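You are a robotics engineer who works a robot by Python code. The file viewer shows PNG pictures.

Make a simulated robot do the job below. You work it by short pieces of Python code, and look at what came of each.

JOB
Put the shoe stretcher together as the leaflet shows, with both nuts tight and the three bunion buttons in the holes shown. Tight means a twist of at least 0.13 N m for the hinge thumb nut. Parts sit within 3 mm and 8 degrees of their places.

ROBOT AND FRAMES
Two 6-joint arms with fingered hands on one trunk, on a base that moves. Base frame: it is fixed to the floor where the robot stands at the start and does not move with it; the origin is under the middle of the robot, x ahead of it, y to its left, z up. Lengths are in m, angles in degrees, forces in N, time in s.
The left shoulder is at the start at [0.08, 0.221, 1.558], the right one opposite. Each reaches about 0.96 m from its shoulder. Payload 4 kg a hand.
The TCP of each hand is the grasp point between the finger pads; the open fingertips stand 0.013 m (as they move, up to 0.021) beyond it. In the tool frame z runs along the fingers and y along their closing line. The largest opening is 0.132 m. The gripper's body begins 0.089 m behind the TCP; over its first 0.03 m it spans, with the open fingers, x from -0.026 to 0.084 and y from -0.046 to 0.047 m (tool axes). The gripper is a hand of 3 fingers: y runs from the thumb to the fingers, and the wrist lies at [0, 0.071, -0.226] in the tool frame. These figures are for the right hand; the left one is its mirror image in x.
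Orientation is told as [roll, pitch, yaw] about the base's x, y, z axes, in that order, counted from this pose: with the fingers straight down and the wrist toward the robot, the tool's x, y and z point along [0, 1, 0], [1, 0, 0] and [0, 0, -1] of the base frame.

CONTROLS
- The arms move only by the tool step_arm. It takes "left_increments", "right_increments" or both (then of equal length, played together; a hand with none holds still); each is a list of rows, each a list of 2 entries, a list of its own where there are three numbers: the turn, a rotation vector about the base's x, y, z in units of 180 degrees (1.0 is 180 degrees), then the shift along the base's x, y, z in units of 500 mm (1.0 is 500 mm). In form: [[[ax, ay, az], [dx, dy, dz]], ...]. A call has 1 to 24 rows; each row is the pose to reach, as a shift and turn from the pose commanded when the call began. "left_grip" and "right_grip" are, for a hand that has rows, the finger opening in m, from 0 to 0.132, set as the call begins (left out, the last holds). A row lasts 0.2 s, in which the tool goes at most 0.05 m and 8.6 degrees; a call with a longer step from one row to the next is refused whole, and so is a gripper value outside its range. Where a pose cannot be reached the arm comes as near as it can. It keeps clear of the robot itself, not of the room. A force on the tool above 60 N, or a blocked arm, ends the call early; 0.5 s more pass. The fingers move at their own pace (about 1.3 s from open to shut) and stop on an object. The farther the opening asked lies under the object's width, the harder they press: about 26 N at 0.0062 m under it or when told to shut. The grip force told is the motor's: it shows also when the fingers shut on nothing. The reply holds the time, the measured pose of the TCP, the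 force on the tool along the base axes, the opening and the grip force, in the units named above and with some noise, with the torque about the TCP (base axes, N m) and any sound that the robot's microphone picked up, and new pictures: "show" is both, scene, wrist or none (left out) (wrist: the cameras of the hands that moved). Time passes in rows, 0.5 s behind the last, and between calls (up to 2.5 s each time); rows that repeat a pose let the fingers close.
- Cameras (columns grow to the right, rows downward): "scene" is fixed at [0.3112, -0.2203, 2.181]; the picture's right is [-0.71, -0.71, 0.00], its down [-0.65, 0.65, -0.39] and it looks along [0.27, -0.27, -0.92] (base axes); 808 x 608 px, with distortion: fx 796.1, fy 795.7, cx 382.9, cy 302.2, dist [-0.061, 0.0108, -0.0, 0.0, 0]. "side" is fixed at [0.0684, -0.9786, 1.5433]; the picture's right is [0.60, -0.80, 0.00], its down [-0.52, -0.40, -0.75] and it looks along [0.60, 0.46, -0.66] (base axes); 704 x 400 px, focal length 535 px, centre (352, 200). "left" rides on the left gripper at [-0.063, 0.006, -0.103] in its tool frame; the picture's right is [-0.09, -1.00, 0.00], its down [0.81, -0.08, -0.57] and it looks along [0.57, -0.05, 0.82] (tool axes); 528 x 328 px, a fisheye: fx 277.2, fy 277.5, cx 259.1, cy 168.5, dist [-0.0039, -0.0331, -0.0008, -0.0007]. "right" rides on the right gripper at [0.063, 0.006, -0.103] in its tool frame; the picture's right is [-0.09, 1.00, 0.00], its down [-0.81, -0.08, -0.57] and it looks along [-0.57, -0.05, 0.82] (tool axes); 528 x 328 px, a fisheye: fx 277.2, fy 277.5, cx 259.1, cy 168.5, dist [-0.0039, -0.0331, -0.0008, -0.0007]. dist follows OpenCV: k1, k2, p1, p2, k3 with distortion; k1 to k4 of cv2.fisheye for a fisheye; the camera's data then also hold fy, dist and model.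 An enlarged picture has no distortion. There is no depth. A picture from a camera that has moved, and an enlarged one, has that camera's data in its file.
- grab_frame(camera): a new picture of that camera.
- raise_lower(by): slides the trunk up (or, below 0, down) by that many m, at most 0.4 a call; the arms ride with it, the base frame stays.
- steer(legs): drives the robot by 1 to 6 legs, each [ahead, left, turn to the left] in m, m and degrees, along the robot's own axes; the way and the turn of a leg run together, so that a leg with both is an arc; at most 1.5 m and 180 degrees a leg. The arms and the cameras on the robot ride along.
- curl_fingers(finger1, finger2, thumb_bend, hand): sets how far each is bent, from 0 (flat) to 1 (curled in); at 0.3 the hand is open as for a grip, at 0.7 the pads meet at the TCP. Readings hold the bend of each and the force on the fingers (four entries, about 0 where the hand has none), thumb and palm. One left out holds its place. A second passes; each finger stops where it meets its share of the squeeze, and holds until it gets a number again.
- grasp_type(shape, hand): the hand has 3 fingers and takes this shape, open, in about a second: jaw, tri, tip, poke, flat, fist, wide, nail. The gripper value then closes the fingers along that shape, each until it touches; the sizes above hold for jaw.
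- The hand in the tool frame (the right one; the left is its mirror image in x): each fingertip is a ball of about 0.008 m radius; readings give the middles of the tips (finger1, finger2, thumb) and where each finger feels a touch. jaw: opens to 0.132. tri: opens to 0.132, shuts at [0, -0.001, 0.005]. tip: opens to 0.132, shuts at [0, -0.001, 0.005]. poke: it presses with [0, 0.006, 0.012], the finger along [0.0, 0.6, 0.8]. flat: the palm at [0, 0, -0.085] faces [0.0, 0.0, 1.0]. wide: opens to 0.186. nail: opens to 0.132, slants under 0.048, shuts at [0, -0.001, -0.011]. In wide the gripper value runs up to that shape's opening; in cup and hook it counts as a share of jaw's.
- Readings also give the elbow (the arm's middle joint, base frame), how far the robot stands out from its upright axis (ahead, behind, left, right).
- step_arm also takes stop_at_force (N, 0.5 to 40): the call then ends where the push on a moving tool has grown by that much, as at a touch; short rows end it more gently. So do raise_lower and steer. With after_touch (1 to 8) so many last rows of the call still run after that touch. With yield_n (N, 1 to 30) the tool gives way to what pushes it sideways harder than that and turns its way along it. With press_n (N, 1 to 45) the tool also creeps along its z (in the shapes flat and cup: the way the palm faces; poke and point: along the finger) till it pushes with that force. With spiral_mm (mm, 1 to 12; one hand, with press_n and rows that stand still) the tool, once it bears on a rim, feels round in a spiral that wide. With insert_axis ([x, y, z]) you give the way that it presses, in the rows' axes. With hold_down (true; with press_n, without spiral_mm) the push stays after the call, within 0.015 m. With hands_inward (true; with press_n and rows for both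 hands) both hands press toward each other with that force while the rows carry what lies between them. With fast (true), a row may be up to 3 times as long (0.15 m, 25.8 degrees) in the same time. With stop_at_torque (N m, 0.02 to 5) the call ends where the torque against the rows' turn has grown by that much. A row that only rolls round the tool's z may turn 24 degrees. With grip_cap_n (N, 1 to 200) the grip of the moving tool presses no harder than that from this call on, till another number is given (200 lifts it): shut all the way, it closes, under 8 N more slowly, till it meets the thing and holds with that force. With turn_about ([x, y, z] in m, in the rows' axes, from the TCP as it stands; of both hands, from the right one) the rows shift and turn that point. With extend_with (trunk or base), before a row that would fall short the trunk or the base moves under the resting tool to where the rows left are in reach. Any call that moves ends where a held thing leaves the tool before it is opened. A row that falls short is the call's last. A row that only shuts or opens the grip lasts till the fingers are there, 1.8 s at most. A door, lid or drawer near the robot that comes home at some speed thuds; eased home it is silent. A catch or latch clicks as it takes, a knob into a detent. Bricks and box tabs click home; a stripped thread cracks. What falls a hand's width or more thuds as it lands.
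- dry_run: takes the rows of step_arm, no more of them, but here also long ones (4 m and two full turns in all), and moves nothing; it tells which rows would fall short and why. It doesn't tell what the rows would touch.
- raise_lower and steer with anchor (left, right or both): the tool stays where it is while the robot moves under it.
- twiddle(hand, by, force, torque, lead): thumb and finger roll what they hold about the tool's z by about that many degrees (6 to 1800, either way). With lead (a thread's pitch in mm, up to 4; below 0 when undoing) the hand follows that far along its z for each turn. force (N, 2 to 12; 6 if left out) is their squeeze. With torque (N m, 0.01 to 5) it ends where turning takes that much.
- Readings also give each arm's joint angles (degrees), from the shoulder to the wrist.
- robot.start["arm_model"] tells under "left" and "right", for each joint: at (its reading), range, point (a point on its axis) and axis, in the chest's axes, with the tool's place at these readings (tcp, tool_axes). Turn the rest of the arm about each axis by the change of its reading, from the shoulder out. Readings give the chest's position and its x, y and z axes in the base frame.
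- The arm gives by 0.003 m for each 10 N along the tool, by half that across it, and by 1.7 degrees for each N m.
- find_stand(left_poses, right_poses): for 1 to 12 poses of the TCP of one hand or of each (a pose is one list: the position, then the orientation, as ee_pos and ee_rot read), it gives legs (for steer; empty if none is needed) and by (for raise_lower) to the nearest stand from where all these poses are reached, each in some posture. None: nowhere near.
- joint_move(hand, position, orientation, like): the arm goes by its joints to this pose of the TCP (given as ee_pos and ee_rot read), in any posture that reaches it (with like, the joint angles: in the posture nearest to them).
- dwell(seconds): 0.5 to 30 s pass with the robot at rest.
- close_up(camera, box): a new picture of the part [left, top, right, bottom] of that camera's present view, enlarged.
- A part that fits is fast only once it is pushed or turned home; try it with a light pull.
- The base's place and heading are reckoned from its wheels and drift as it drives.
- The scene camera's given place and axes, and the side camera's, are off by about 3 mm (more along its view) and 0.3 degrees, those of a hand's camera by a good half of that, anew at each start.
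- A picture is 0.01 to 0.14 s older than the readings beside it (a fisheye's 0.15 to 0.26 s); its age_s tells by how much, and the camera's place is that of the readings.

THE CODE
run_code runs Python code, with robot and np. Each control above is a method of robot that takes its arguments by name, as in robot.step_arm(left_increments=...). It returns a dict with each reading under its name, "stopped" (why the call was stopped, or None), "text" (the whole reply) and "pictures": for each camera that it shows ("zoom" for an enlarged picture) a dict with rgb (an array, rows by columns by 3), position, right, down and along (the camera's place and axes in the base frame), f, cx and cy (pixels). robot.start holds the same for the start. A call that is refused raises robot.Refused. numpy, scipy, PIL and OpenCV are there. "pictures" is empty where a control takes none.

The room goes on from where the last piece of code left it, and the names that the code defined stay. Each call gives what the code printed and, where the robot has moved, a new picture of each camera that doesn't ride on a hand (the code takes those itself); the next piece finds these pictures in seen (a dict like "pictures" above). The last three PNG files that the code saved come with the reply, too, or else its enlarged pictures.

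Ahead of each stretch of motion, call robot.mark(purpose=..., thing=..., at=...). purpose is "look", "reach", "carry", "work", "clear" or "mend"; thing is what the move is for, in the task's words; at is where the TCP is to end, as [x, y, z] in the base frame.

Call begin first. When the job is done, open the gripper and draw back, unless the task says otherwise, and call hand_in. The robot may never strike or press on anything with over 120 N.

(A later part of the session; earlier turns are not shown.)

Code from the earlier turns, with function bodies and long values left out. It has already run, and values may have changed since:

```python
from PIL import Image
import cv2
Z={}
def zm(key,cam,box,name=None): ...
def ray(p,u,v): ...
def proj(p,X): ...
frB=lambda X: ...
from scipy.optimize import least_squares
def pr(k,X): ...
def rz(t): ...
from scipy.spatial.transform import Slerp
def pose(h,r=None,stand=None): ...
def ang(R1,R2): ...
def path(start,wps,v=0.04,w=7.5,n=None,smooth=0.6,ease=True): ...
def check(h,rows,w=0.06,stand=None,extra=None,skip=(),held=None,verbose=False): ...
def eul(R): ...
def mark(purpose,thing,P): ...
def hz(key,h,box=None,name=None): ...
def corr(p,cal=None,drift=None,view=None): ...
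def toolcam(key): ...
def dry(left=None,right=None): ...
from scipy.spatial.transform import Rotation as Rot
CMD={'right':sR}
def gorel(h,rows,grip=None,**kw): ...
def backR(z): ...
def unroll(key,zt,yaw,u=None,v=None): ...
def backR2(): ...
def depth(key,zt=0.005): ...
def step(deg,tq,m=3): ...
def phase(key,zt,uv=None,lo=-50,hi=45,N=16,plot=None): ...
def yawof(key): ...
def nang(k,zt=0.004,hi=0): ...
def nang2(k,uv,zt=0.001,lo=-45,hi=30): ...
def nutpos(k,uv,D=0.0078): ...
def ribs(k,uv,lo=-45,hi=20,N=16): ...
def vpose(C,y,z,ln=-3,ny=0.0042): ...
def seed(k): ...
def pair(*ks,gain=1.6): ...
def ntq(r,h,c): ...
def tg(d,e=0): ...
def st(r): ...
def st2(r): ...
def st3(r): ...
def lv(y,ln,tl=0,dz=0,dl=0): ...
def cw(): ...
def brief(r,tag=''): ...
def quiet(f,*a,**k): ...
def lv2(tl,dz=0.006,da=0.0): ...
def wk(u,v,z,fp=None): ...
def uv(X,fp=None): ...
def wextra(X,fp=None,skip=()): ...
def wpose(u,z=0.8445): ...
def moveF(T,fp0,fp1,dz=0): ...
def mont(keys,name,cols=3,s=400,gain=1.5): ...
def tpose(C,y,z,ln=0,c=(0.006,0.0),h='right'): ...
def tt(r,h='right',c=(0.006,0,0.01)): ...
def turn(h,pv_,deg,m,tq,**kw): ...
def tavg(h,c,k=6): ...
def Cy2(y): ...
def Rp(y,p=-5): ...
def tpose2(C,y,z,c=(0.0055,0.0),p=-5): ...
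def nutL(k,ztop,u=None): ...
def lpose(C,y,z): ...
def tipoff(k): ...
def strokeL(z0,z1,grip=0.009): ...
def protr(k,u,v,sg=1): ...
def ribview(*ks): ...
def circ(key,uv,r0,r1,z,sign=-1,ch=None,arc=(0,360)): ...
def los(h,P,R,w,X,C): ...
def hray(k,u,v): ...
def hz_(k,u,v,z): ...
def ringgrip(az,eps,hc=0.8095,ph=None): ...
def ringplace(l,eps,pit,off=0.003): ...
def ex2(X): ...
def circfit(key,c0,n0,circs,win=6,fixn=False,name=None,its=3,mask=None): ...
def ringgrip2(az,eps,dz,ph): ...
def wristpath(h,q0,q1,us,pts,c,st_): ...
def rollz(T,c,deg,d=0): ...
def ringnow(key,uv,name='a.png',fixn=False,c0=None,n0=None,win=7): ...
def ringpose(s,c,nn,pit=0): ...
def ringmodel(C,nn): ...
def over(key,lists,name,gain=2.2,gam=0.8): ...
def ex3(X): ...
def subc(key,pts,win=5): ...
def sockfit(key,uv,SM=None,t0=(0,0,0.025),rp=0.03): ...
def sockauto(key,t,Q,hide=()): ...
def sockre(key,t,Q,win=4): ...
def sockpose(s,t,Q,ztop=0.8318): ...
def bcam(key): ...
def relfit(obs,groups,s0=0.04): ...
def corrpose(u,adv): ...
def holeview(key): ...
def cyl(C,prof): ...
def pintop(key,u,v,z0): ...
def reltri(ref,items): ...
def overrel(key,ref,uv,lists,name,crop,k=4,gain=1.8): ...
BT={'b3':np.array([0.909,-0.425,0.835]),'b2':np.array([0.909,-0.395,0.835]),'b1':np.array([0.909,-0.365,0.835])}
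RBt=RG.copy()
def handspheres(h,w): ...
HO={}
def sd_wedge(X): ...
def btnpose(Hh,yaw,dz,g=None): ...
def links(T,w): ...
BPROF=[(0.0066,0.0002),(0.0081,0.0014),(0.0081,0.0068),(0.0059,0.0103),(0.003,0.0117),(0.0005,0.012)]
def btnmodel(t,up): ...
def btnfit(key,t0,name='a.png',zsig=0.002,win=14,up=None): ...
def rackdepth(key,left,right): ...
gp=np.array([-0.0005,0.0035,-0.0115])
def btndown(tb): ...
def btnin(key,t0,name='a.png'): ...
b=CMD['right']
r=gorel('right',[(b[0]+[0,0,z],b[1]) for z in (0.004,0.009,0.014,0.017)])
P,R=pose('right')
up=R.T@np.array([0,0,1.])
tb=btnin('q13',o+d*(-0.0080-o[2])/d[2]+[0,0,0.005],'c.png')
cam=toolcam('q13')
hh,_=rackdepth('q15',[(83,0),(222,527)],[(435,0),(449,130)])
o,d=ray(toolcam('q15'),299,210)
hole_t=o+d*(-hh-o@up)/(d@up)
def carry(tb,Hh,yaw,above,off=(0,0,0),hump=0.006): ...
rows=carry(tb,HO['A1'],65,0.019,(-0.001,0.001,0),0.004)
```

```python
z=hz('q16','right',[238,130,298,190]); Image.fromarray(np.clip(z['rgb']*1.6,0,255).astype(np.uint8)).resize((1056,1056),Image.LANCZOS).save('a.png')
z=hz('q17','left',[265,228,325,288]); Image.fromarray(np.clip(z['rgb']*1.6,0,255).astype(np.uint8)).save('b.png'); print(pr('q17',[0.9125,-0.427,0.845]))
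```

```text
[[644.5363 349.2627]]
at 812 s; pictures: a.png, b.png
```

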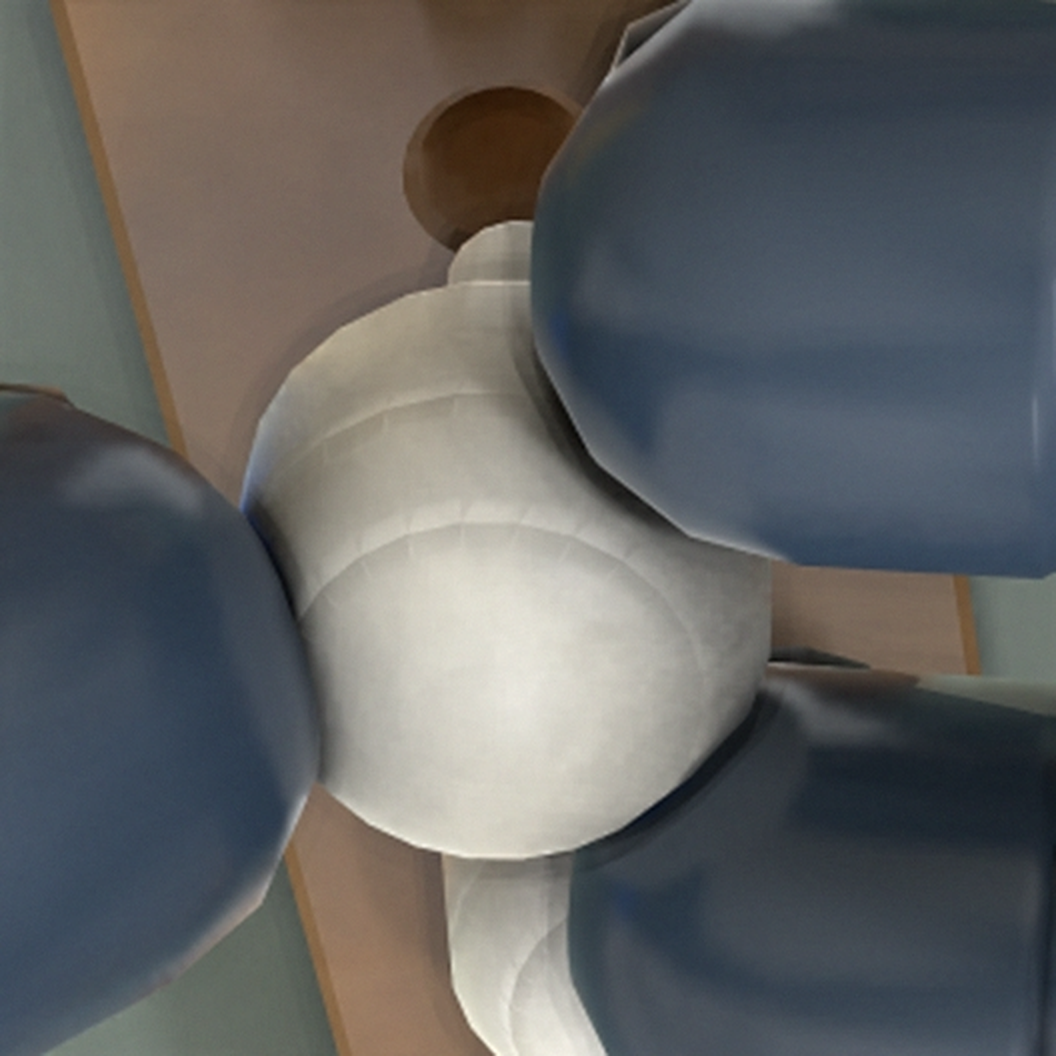

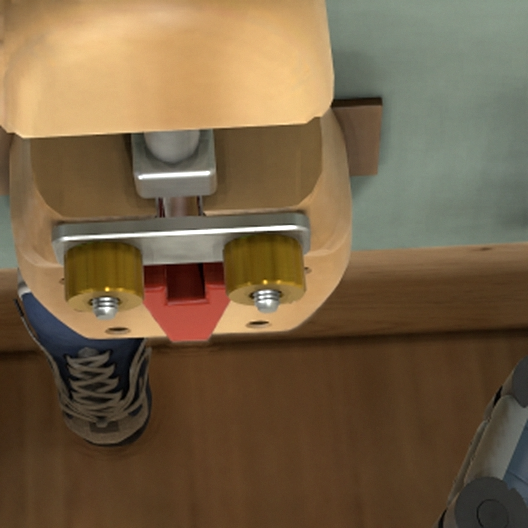

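```python
z=hz('q18','left',[318,245,358,285]); Image.fromarray(np.clip(z['rgb']*1.7,0,255).astype(np.uint8)).resize((1056,1056),Image.LANCZOS).save('b.png')
def btnpts(key,t0,up0,rings,stem,Ls=0.014,rs=0.0022,scale=2,name='a.png'):
    "rings: {index:[uv]}, 'sil' for outline; stem: outline points of the stem"
    cam=toolcam(key); e1=np.cross(up0,[0,1,0.]); e1/=np.linalg.norm(e1); e2=np.cross(up0,e1); th=np.radians(np.arange(0,360,3.))
    def geo(x):
        up=up0+x[3]*e1+x[4]*e2; up/=np.linalg.norm(up); f1_=np.cross(up,[0,1,0.]); f1_/=np.linalg.norm(f1_); f2_=np.cross(up,f1_); ci=np.outer(np.cos(th),f1_)+np.outer(np.sin(th),f2_); t=x[:3]
        return [proj(cam,t+ci*r_+up*z_) for r_,z_ in BPROF],[proj(cam,t+ci*rs+up*z_) for z_ in (-Ls+0.0004,0)],up
    def dist(poly,p): return cv2.pointPolygonTest((poly*16).astype(np.float32).reshape(-1,1,2),(float(p[0]*16),float(p[1]*16)),True)/16
    def hull(L): return cv2.convexHull(np.vstack(L).astype(np.float32)).reshape(-1,2)
    def f(x):
        Rg,St,up=geo(x); out=[]
        for k,pts in rings.items():
            poly=hull(Rg) if k=='sil' else Rg[k]; out+=[dist(poly,(np.array(p)+0.5)/scale-0.5) for p in pts]
        out+=[dist(hull(St),(np.array(p)+0.5)/scale-0.5) for p in stem]; return np.r_[out,(x[2]-t0[2])/0.0004,x[3]/0.05]
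    s=least_squares(f,np.r_[t0,0,0],x_scale=[1e-3]*3+[0.03]*2,diff_step=None,jac=lambda x:np.stack([(f(x+h)-f(x-h))/(2*h.sum()) for h in np.diag([2e-5]*3+[2e-3]*2)],1)); x=s.x; Rg,St,up=geo(x)
    out=cv2.resize(np.clip(cam['rgb']*1.5,0,255).astype(np.uint8),None,fx=2,fy=2)
    for L,col in ((Rg[2],(0,255,0)),(Rg[3],(255,0,0)),(Rg[1],(255,0,255)),(St[0],(0,200,255))):
        for q in L[::3]: cv2.circle(out,(int(q[0]*2+1),int(q[1]*2+1)),2,col,-1)
    Image.fromarray(out).save(name); R=pose('right',Z[key]['r'])[1]
    print('base',(x[:3]*1000).round(2),'up tool',up.round(3),'up bench deg',np.degrees((R@up)[:2]).round(1),'tip',((x[:3]-up*Ls)*1000).round(2),'res',np.abs(s.fun).max().round(1)); return x[:3],up
tb,ub=btnpts('q16',tb,up,{3:[(310,607),(365,556),(430,529),(495,521),(570,535),(640,575),(695,640)],2:[(320,442),(380,412),(440,395),(490,392)],'sil':[(258,425),(290,370),(345,325),(410,295),(480,281),(770,620),(745,715),(690,780),(620,830),(540,857),(470,857),(400,838),(330,792)]},[(449,280),(455,255),(480,232),(515,220)])
```

```text
base [-0.53  3.25 -3.56] up tool [ 0.001 -0.049 -0.999] up bench deg [ 5.4 -0.5] tip [-0.54  3.94 10.42] res 5.0
at 812 s; pictures: b.png, a.png
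```

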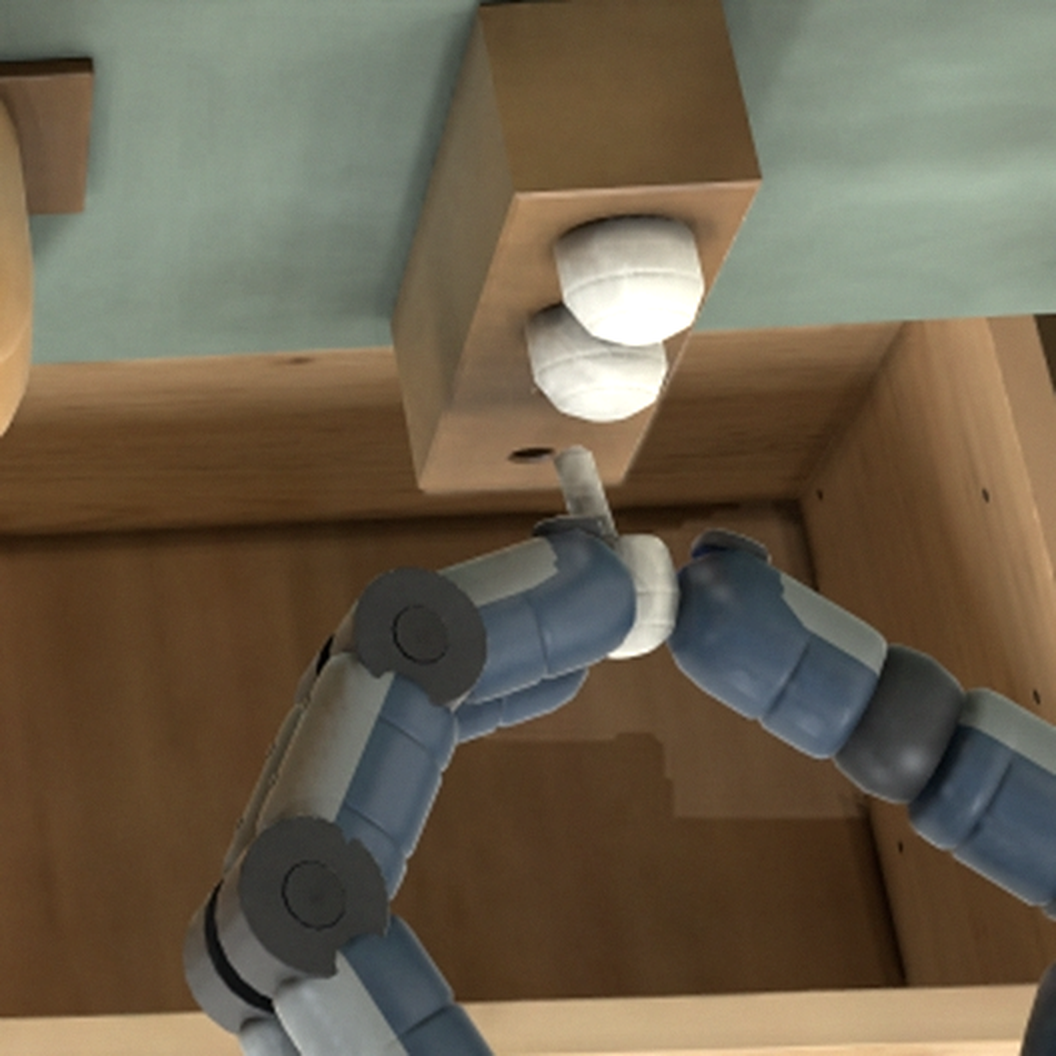

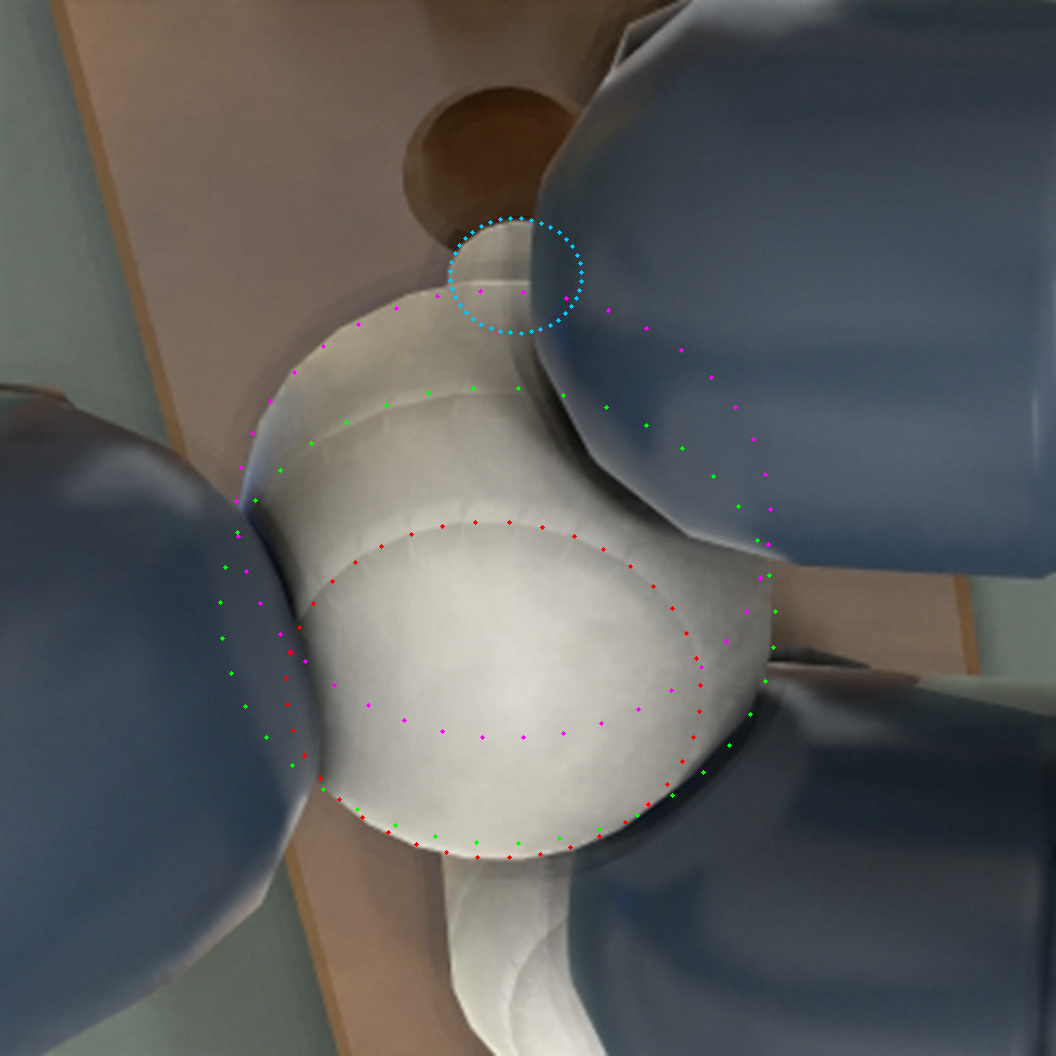

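```python
tipb=tb-ub*0.014
rows=carry(tipb,HO['A1'],65,0.0055,(-0.001,0.001,0),0.004); check('right',rows,0.008,extra=ex3,skip=('rack',)); print([round(float((T[0]+T[1]@tipb)[2]),4) for T in rows])
if dry(right=rows):
    mark('carry','bunion button',rows[-1][0]); r=gorel('right',rows); tt(r)
    z=hz('q19','right',[215,100,305,190],'a.png'); zm('q20','side',[392,318,432,354],'b.png'); z=hz('q21','left',[280,245,320,285]); Image.fromarray(np.clip(z['rgb']*1.7,0,255).astype(np.uint8)).resize((1056,1056),Image.LANCZOS).save('c.png')
```

```text
right 17 rows; margin 3, min elbow 85, max dq 10, clearance (0.0076, 'w_wedge', 28, 16) end q [  -3.   -1.   85.  -25. -112.  -45.]
[0.8333, 0.835, 0.8364, 0.8377, 0.8389, 0.8397, 0.8399, 0.84, 0.84, 0.8399, 0.8396, 0.8393, 0.8388, 0.8382, 0.8375, 0.8367, 0.836]
every row is in reach
right t=816.1 [ 0.8232 -0.3968  0.8456] yaw 65.4 lean -2.1 pitch -1.1 F [ 0.1 -0.4  0.5] M [-0.01  0.01 -0.03] w 0.0078 g 4.3 ff [1.3, 1.8, 0.0, 0.1, 1.9, 0.0] q [-3.8, -1.2, 0.0, 85.6, -25.6, -112.4, -44.6]
  > right joints allow a turn about the tool's z of: [0.0, -120.0]
  > stops so far: 1, the hardest at 66 N
  tips [[12.1, 11.8, -11.5], [-12.1, 10.8, -10.8], [0.0, -12.3, -13.0]] touch [[6.3, 6.6, -8.9], [-6.0, 6.6, -8.3], [-0.2, -4.7, -9.7]] bend [0.73, 0.73, 0.55] T -0.032
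at 816 s; pictures: scene, side, a.png, b.png, c.png
```

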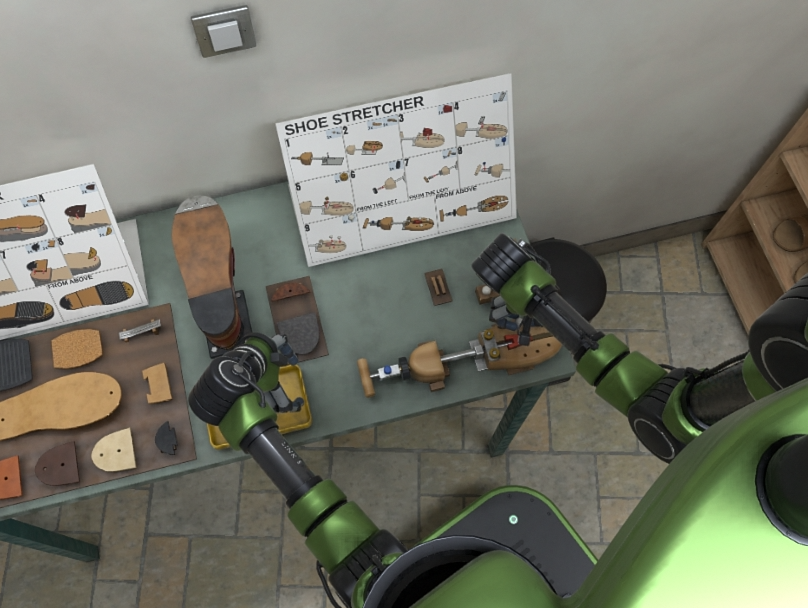

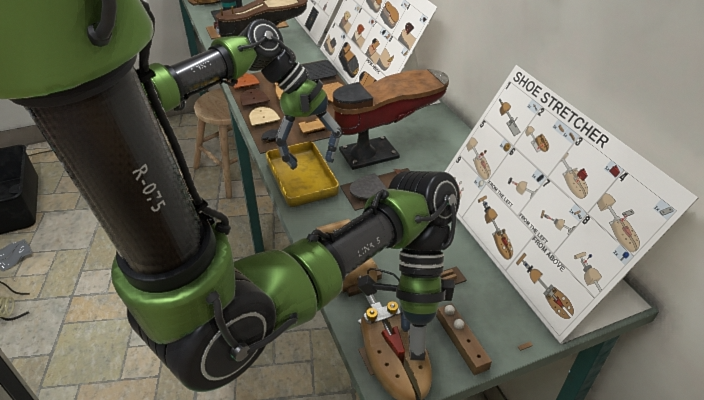

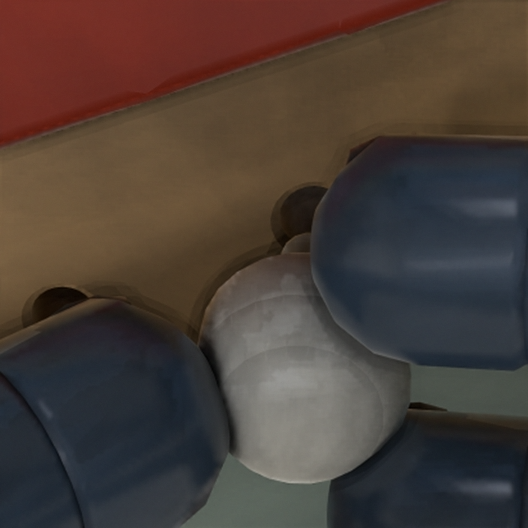

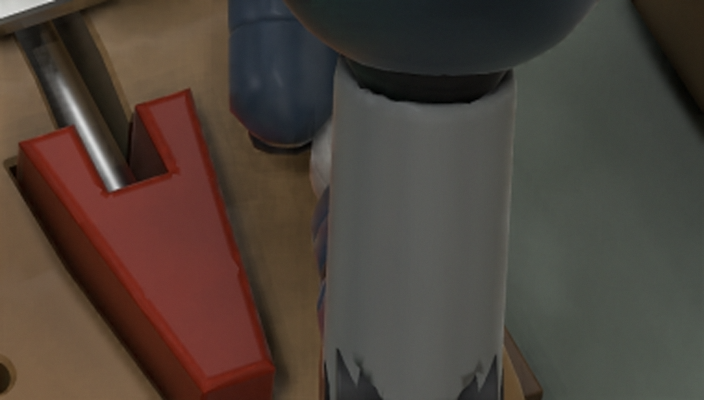

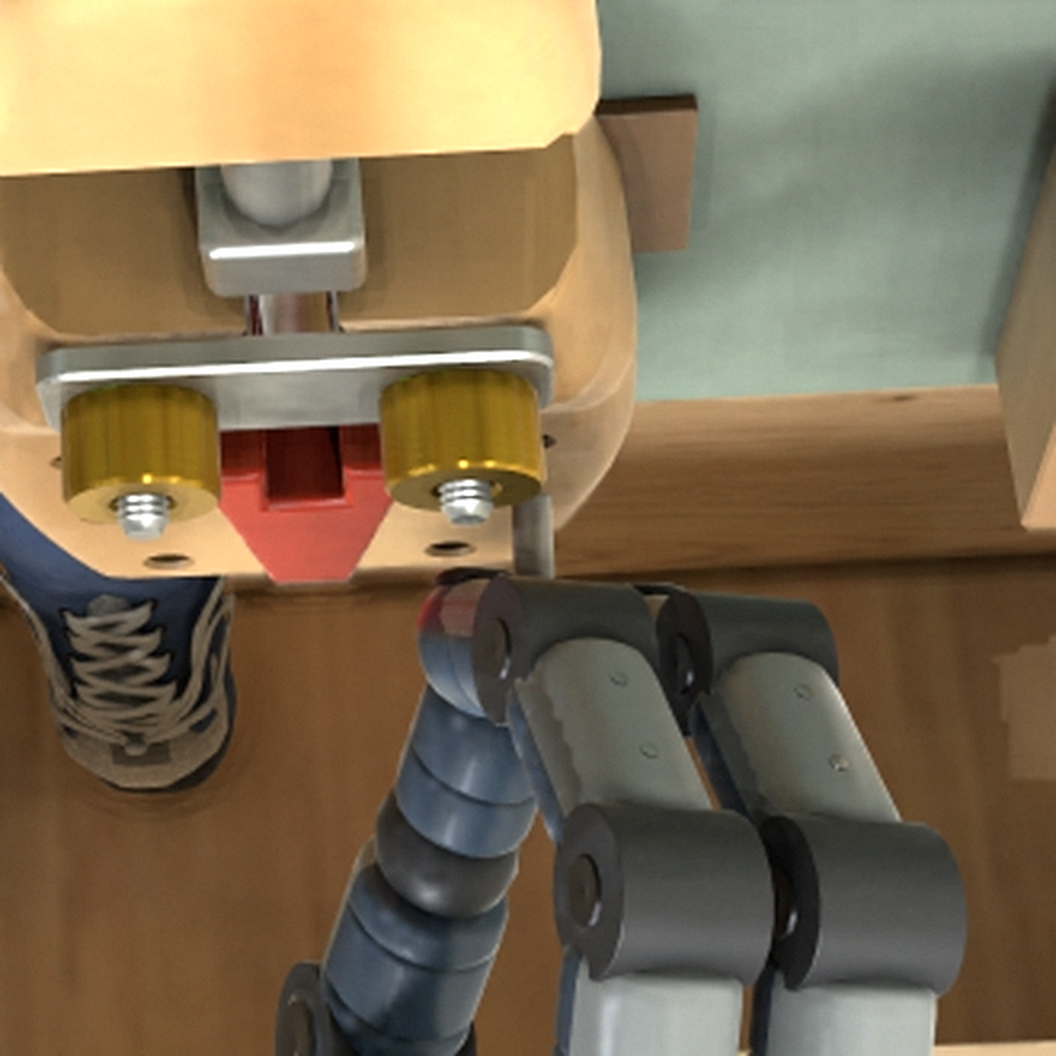

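```python
tipW=reltri(HO['A1'],[('q19',(311.5,218),(308,254)),('q21',(532/2,441/2),(533/2,500/2))])
print(pose('right')[0]+pose('right')[1]@tipb-HO['A1'])
```

```text
rel mm [-0.7  -0.34  7.06] res mm [ 0.05  0.13 -0.13 -0.06]
[-0.0002  0.002   0.0048]
at 816 s; pictures: none, as the robot has not moved
```

```python
def btninsert(tipW,Hh,ub):
    b=CMD['right']; dl=np.r_[(Hh-tipW)[:2],0]; h0=(tipW-Hh)[2]; lean=(b[1]@ub)*[1,1,0]
    deps=[-h0*0.55,-0.0015,0.0005,0.003,0.006,0.009,0.0115,0.013,0.0142]
    rows=[(b[0]+dl*(0.85 if i==0 else 1)-lean*max(0,dp)*0.95-[0,0,h0+dp],b[1]) for i,dp in enumerate(deps)]
    mark('carry','bunion button',rows[-1][0]); r=gorel('right',rows,stop_at_force=2.5); tt(r); print('went down %.1f of %.1f'%((b[0]-CMD['right'][0])[2]*1000,(h0+0.014)*1000)); return r
r=btninsert(tipW,HO['A1'],ub)
z=hz('q22','right',[215,100,305,190],'a.png'); zm('q23','side',[392,318,432,354],'b.png'); zm('q24','scene',[490,305,540,350],'c.png')
```

```text
right t=818.2 [ 0.8224 -0.3946  0.8289] yaw 65.0 lean -2.5 pitch -1.1 F [0.5 0.6 0.3] M [-0.02 -0.03 -0.01] w 0.006 g 2.0 ff [0.0, 0.1, 0.1, 0.0, 0.8, 0.0] q [-3.8, -0.4, 0.0, 81.8, -24.6, -109.8, -42.9]
STOPPED: stopped in row 8 (right hand): the force on the tool changed by as much as was asked; the commanded pose now lies on the row's line, as far along as the tool got
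  > right joints allow a turn about the tool's z of: [10.0, -120.0]
  > stops so far: 1, the hardest at 66 N
  > stopped in row 8 (right hand): the force on the tool changed by as much as was asked; the commanded pose now lies on the row's line, as far along as the tool got
  tips [[11.9, 10.3, -10.4], [-12.1, 10.8, -10.8], [0.0, -12.3, -13.0]] touch [None, None, [-3.3, -8.7, -2.3]] bend [0.73, 0.73, 0.56] T -0.005
went down 17.4 of 21.1
at 818 s; pictures: scene, side, a.png, b.png, c.png
```

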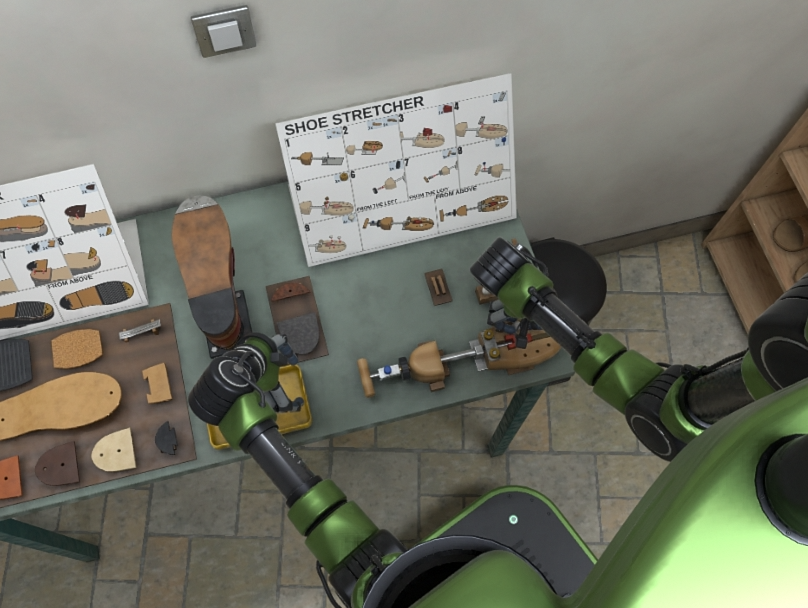

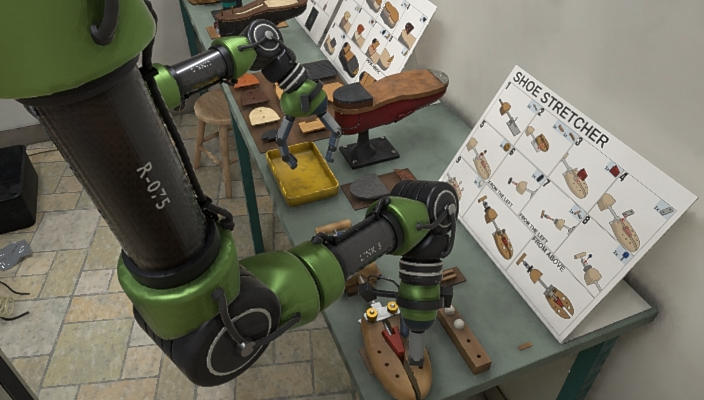

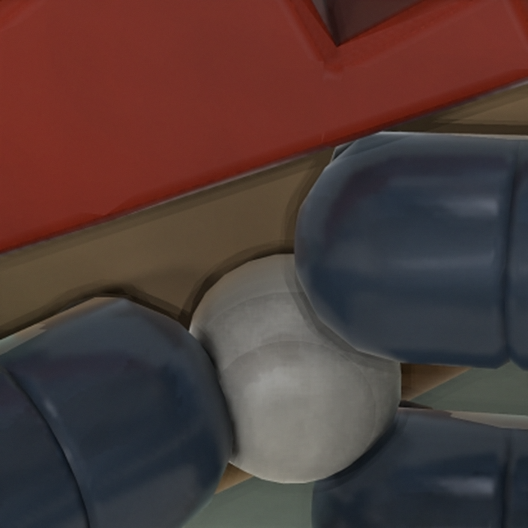

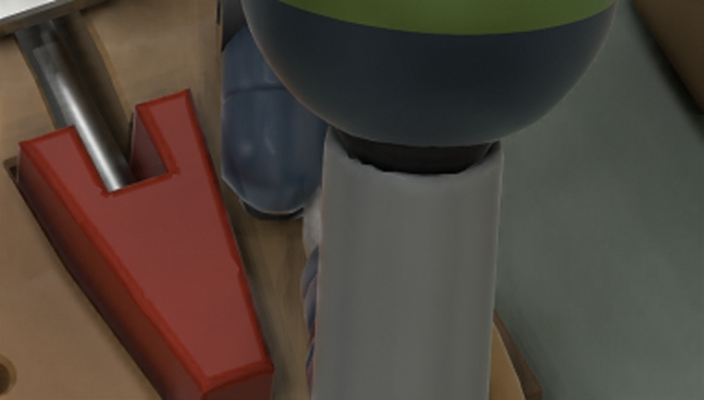

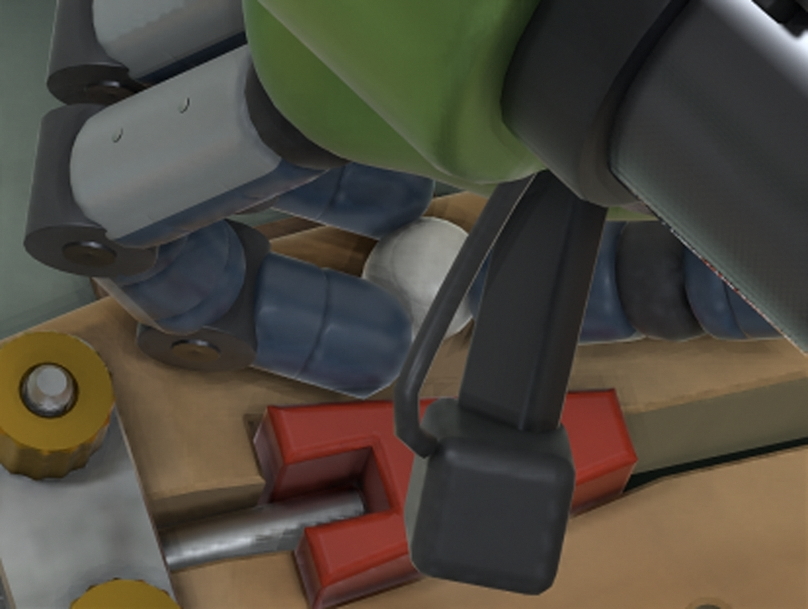

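```python
def tonext(Bt,hz_=0.852):
    b=CMD['right']; PBn=(Bt+[-0.0006,0.0016,0.008]-RBt@gp,RBt)
    rows=[(b[0]+[0,0,0.0015],b[1]),(b[0]+[0,0,0.005],b[1])]; T=(b[0]+[0,0,0.020],b[1])
    sl=Slerp([0,1],Rot.from_matrix([b[1],RBt])); mid=((T[0]+PBn[0])/2,sl(0.5).as_matrix()); mid[0][2]=hz_; late=(T[0]*0.12+PBn[0]*0.88,sl(0.93).as_matrix()); late[0][2]=0.843
    rows+=path(rows[-1],[(T[0],sl(0.03).as_matrix()),mid,late,PBn],v=0.03,w=7.6,smooth=0.4); return rows,PBn
rows,PBn=tonext(BT['b2']); check('right',rows[3:],0.017,extra=ex3,skip=('rack',)); print([round(float(T[0][2]),4) for T in rows],[eul(T[1])[4:9] for T in rows])
if dry(right=rows):
    mark('clear','bunion button',rows[3][0]); r=gorel('right',rows[:3],0.017); hz('q25','right',[215,70,325,180],'a.png')
    mark('reach','bunion button',PBn[0]); r=gorel('right',rows[3:]); tt(r)
    hz('r1','right',[215,105,315,205],'b.png'); zm('r2','side',[392,318,432,354],'c.png')
```

```text
right 15 rows; margin 7, min elbow 84, max dq 9, clearance (0.0096, 'w_nutF', 14, 0) end q [   4.   -2.   84.  -19.  -48. -148.]
[0.8304, 0.8339, 0.8447, 0.8493, 0.8498, 0.8502, 0.8507, 0.8512, 0.8516, 0.8516, 0.8503, 0.8489, 0.8475, 0.846, 0.8446, 0.8421, 0.8358, 0.8314] ['65.0 ', '65.0 ', '68.7 ', '76.0 ', '83.5 ', '90.9 ', '98.4 ', '105.8', '113.3', '120.7', '128.2', '135.6', '143.1', '150.5', '158.0', '165.4', '171.0', '174.0']
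every row is in reach
right t=819.3 [ 0.8247 -0.396   0.8467] yaw 68.9 lean -2.6 pitch -0.8 F [ 0.2 -0.3  0.7] M [ 0.01 -0.02 -0.01] w 0.0157 g 0.1 ff [0.0, 0.0, 0.0, 0.0, 0.0, 0.0] q [-4.1, -1.3, 0.0, 85.6, -26.7, -110.9, -47.7]
  > right joints allow a turn about the tool's z of: [10.0, -120.0]
  > stops so far: 1, the hardest at 66 N
right t=822.8 [ 0.9125 -0.3955  0.8323] yaw 174.0 lean -0.4 pitch 2.3 F [ 0.5 -0.3  0. ] M [-0.01  0.01  0.01] w 0.0158 g 0.0 ff [0.0, 0.1, 0.0, 0.0, 0.1, 0.1] q [3.5, -2.8, 0.0, 84.9, -18.8, -48.2, -148.4]
  > right joints allow a turn about the tool's z of: [140.0, -10.0]
  > stops so far: 1, the hardest at 66 N
  tips [[11.6, 15.6, -11.4], [-12.0, 15.3, -9.3], [0.6, -17.1, -11.7]] touch [] bend [0.71, 0.7, 0.5] T 0.007
at 823 s; pictures: scene, side, a.png, b.png, c.png
```

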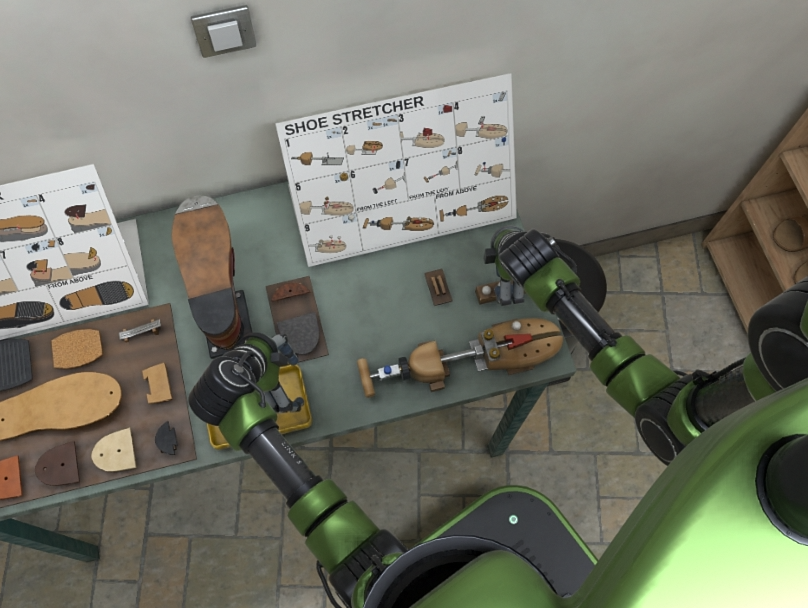

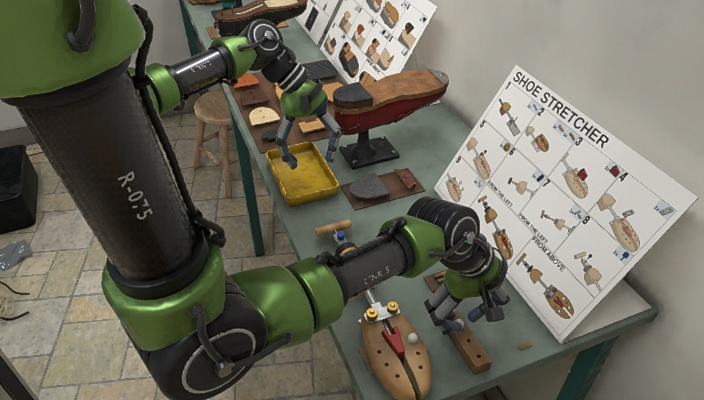

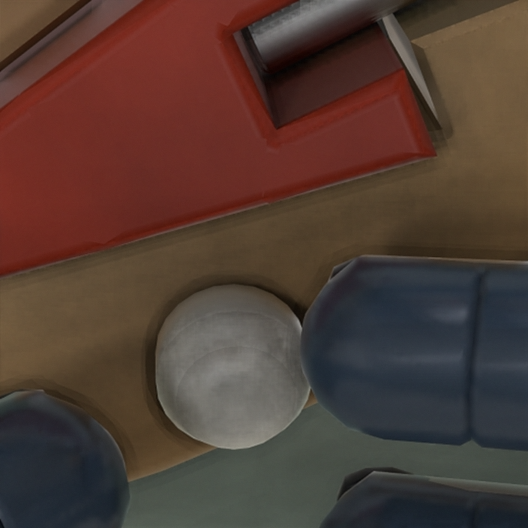

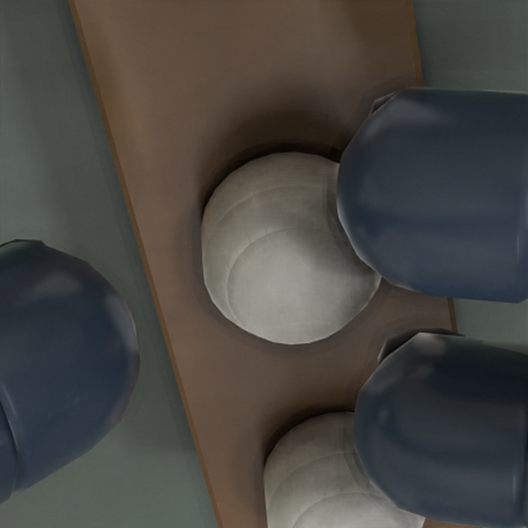

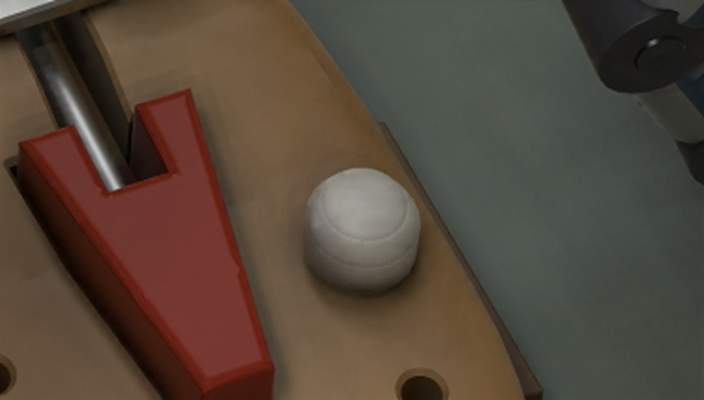

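```python
def seatview(nm,tag):
    C=HO[nm]; ims=[]
    for cam_,half in (('side',(20,18)),('scene',(18,14))):
        k0='q5' if cam_=='side' else 'q4'; p=proj(corr(seen[cam_]) if False else corr(dict(robot.grab_frame(camera=cam_)['pictures'][cam_],cam=cam_)),frB(C[None]))[0]
        zm(tag+cam_,cam_,[int(p[0]-half[0]),int(p[1]-half[1]),int(p[0]+half[0]),int(p[1]+half[1])]); c=pr(tag+cam_,C+[0,0,0.005])[0].astype(int)
        L=cyl(C,[(r_,C[2]+z_) for r_,z_ in (BPROF[3],BPROF[2],BPROF[1])])
        ims.append(overrel(tag+cam_,C,pr(tag+cam_,C)[0],L,None,(c[0]-85,c[1]-85,c[0]+85,c[1]+85),k=3,gain=1.4))
    return np.hstack(ims)
Image.fromarray(seatview('A1','s1')).save('b.png')
h_,up=rackdepth('r1',[(70,0),(219,527)],[(415,0),(456,330)])
o,d=ray(toolcam('r1'),293,247); t0=o+d*((-h_+0.005)-o@up)/(d@up)-up*0.005
tb=btnfit('r1',t0,zsig=0.00005)
```

```text
rack top 7.00 mm under the TCP -> hand z 0.830803573301653 0.8322823399350269
r1 button base in tool [-1.64  5.18  7.22] res 0.72 n 44
at 823 s; pictures: b.png, a.png
```

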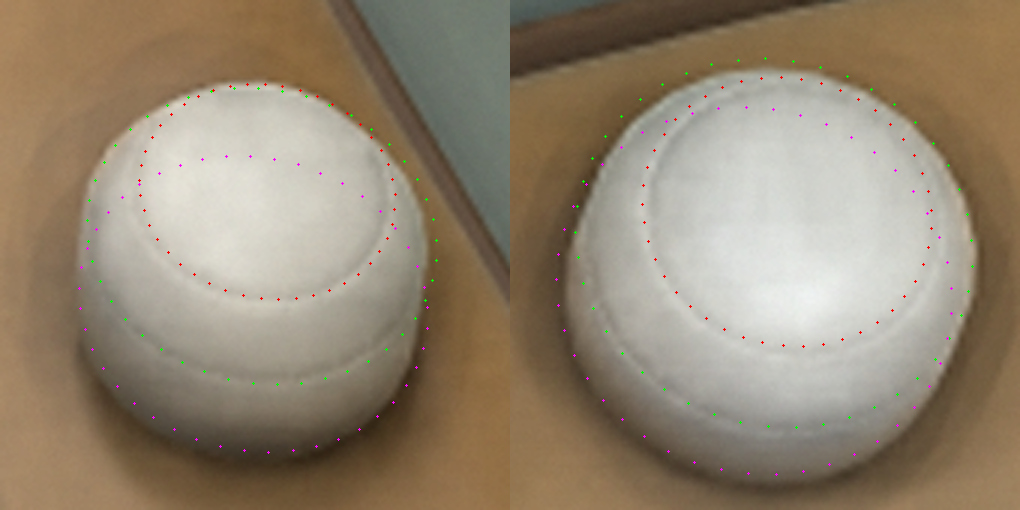

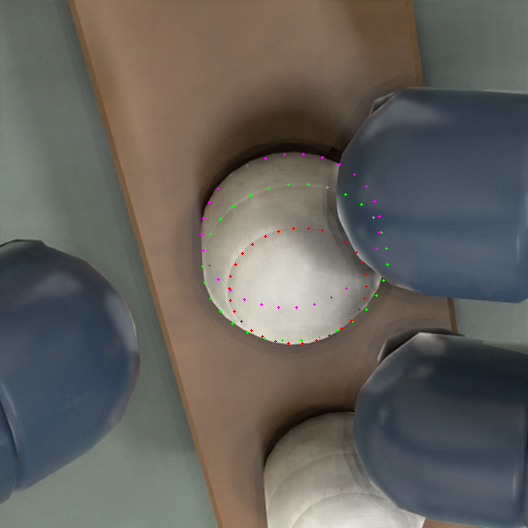

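```python
gp=np.array([-0.0007,0.0042,-0.0115]); r=btndown(tb)
hz('r3','right',[215,125,305,215]); o,d=ray(toolcam('r3'),305,228); tb=btnin('r3',o+d*(-0.0088-o[2])/d[2]+[0,0,0.005],'c.png')
b=CMD['right']; sh_=b[1]@np.array([tb[0]+0.0008,tb[1]-0.0040,0]); sh_[2]=0.0005; print(sh_)
if r['stopped'] and np.abs(sh_).max()<0.0025:
    r=gorel('right',[(b[0]+sh_,b[1])]*5,0.007,grip_cap_n=5); tt(r); hz('r4','right',[215,125,305,215],'a.png')
```

```text
shift [ -1.6101   1.1833 -18.6638] down 0.011263790962139475
right t=824.9 [ 0.9111 -0.3938  0.8198] yaw 174.0 lean -0.2 pitch 2.3 F [ 0.2 -0.2 -0.2] M [ 0.01 -0.01  0.01] w 0.0168 g 0.1 ff [0.1, 0.1, 0.0, 0.0, 0.0, 0.0] q [3.1, -2.6, 0.0, 82.7, -19.7, -46.6, -147.0]
STOPPED: stopped in row 7 (right hand): the force on the tool changed by as much as was asked; the commanded pose now lies on the row's line, as far along as the tool got
  > right joints allow a turn about the tool's z of: [330.0, -10.0]
  > stops so far: 1, the hardest at 66 N
  > stopped in row 7 (right hand): the force on the tool changed by as much as was asked; the commanded pose now lies on the row's line, as far along as the tool got
  tips [[12.7, 16.7, -11.1], [-12.4, 15.8, -11.4], [0.6, -17.1, -11.7]] touch [] bend [0.7, 0.71, 0.5] T 0.008
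r3 button base in tool [-0.28  3.51 -3.8 ] res 0.66 n 53
[ 0.0004 -0.0006  0.0005]
right t=826.2 [ 0.9108 -0.3946  0.8198] yaw 174.0 lean -0.2 pitch 2.3 F [1.1 1.  0.4] M [-0.02  0.01  0.04] w 0.0103 g 3.1 ff [0.2, 1.0, 0.0, 0.0, 2.3, 0.0] q [3.4, -2.6, 0.0, 82.9, -19.4, -46.6, -147.4]
  > right joints allow a turn about the tool's z of: [330.0, -10.0]
  > stops so far: 1, the hardest at 66 N
  tips [[12.4, 13.3, -12.0], [-11.4, 12.9, -11.1], [-0.1, -13.8, -12.3]] touch [None, [-6.5, 7.8, -9.7], [5.1, -11.3, -2.7]] bend [0.73, 0.72, 0.54] T 0.034
at 826 s; pictures: scene, side, c.png, a.png
```

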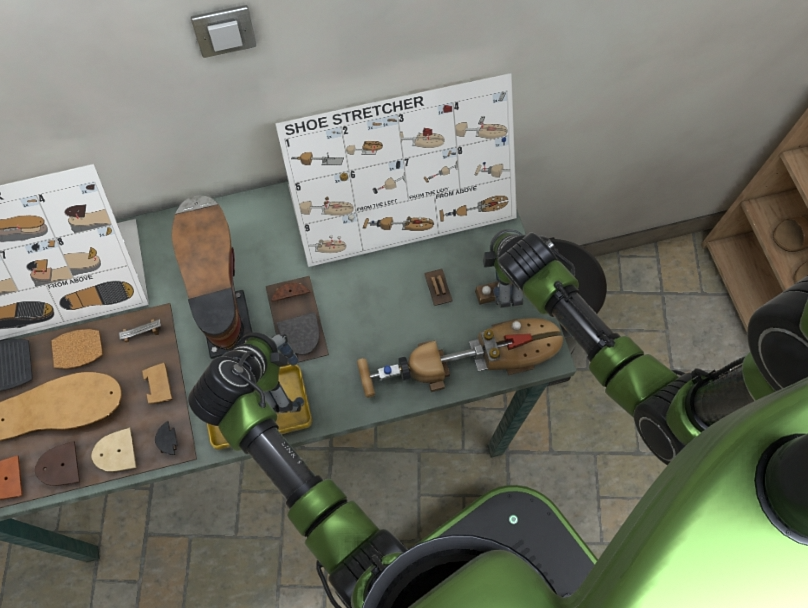

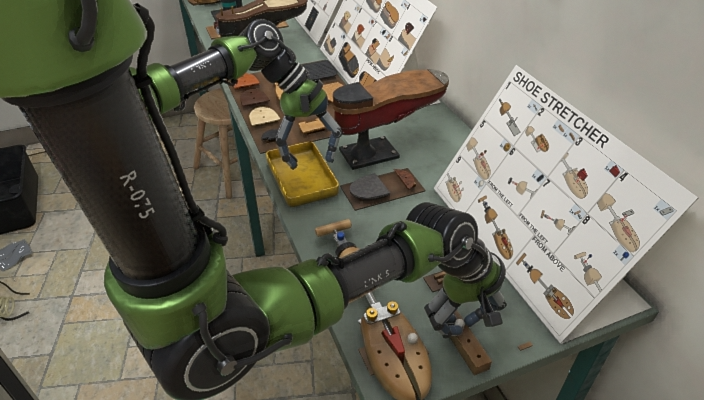

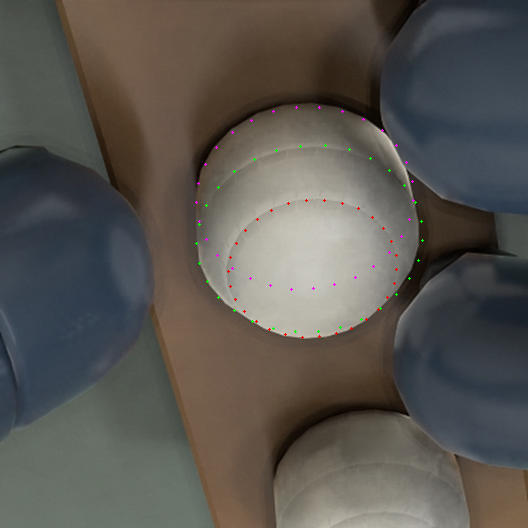

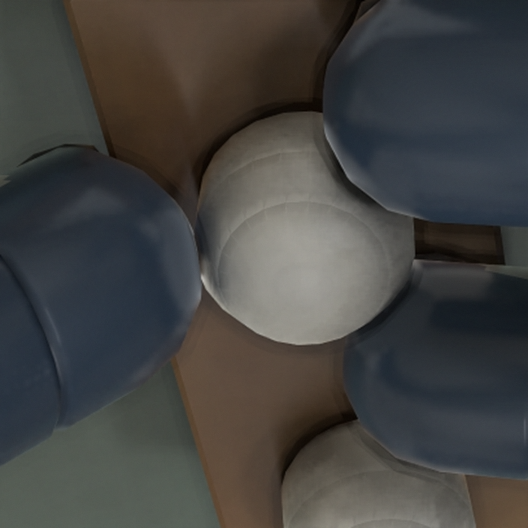

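```python
b=CMD['right']; sx=b[1]@np.array([-0.0003,-0.0003,0]); sx[2]=0
mark('carry','bunion button',b[0]+[0,0,0.021]); r=gorel('right',[(b[0]+sx+[0,0,z],b[1]) for z in (0.0006,0.0014,0.0024,0.004,0.008,0.013,0.018,0.021)]); tt(r)
z=hz('r5','right',[238,130,298,190]); Image.fromarray(np.clip(z['rgb']*1.6,0,255).astype(np.uint8)).resize((1056,1056),Image.LANCZOS).save('a.png')
z=hz('r6','left',[318,240,358,280]); Image.fromarray(np.clip(z['rgb']*1.7,0,255).astype(np.uint8)).save('b.png')
```

```text
right t=828.4 [ 0.9112 -0.3944  0.8418] yaw 174.0 lean -0.2 pitch 2.3 F [-0.5 -0.4 -0.3] M [-0.02 -0.01  0.02] w 0.0076 g 3.1 ff [1.1, 1.7, 0.1, 0.0, 1.9, 0.1] q [3.5, -3.2, 0.0, 86.9, -18.4, -49.9, -148.9]
  > right joints allow a turn about the tool's z of: [130.0, -10.0]
  > stops so far: 1, the hardest at 66 N
  tips [[12.1, 12.1, -10.6], [-12.1, 12.0, -9.3], [-0.3, -12.1, -12.2]] touch [[5.0, 7.8, -6.4], [-5.8, 7.1, -7.8], [-1.0, -6.0, -10.3]] bend [0.73, 0.73, 0.55] T 0.022
at 828 s; pictures: scene, side, a.png, b.png
```

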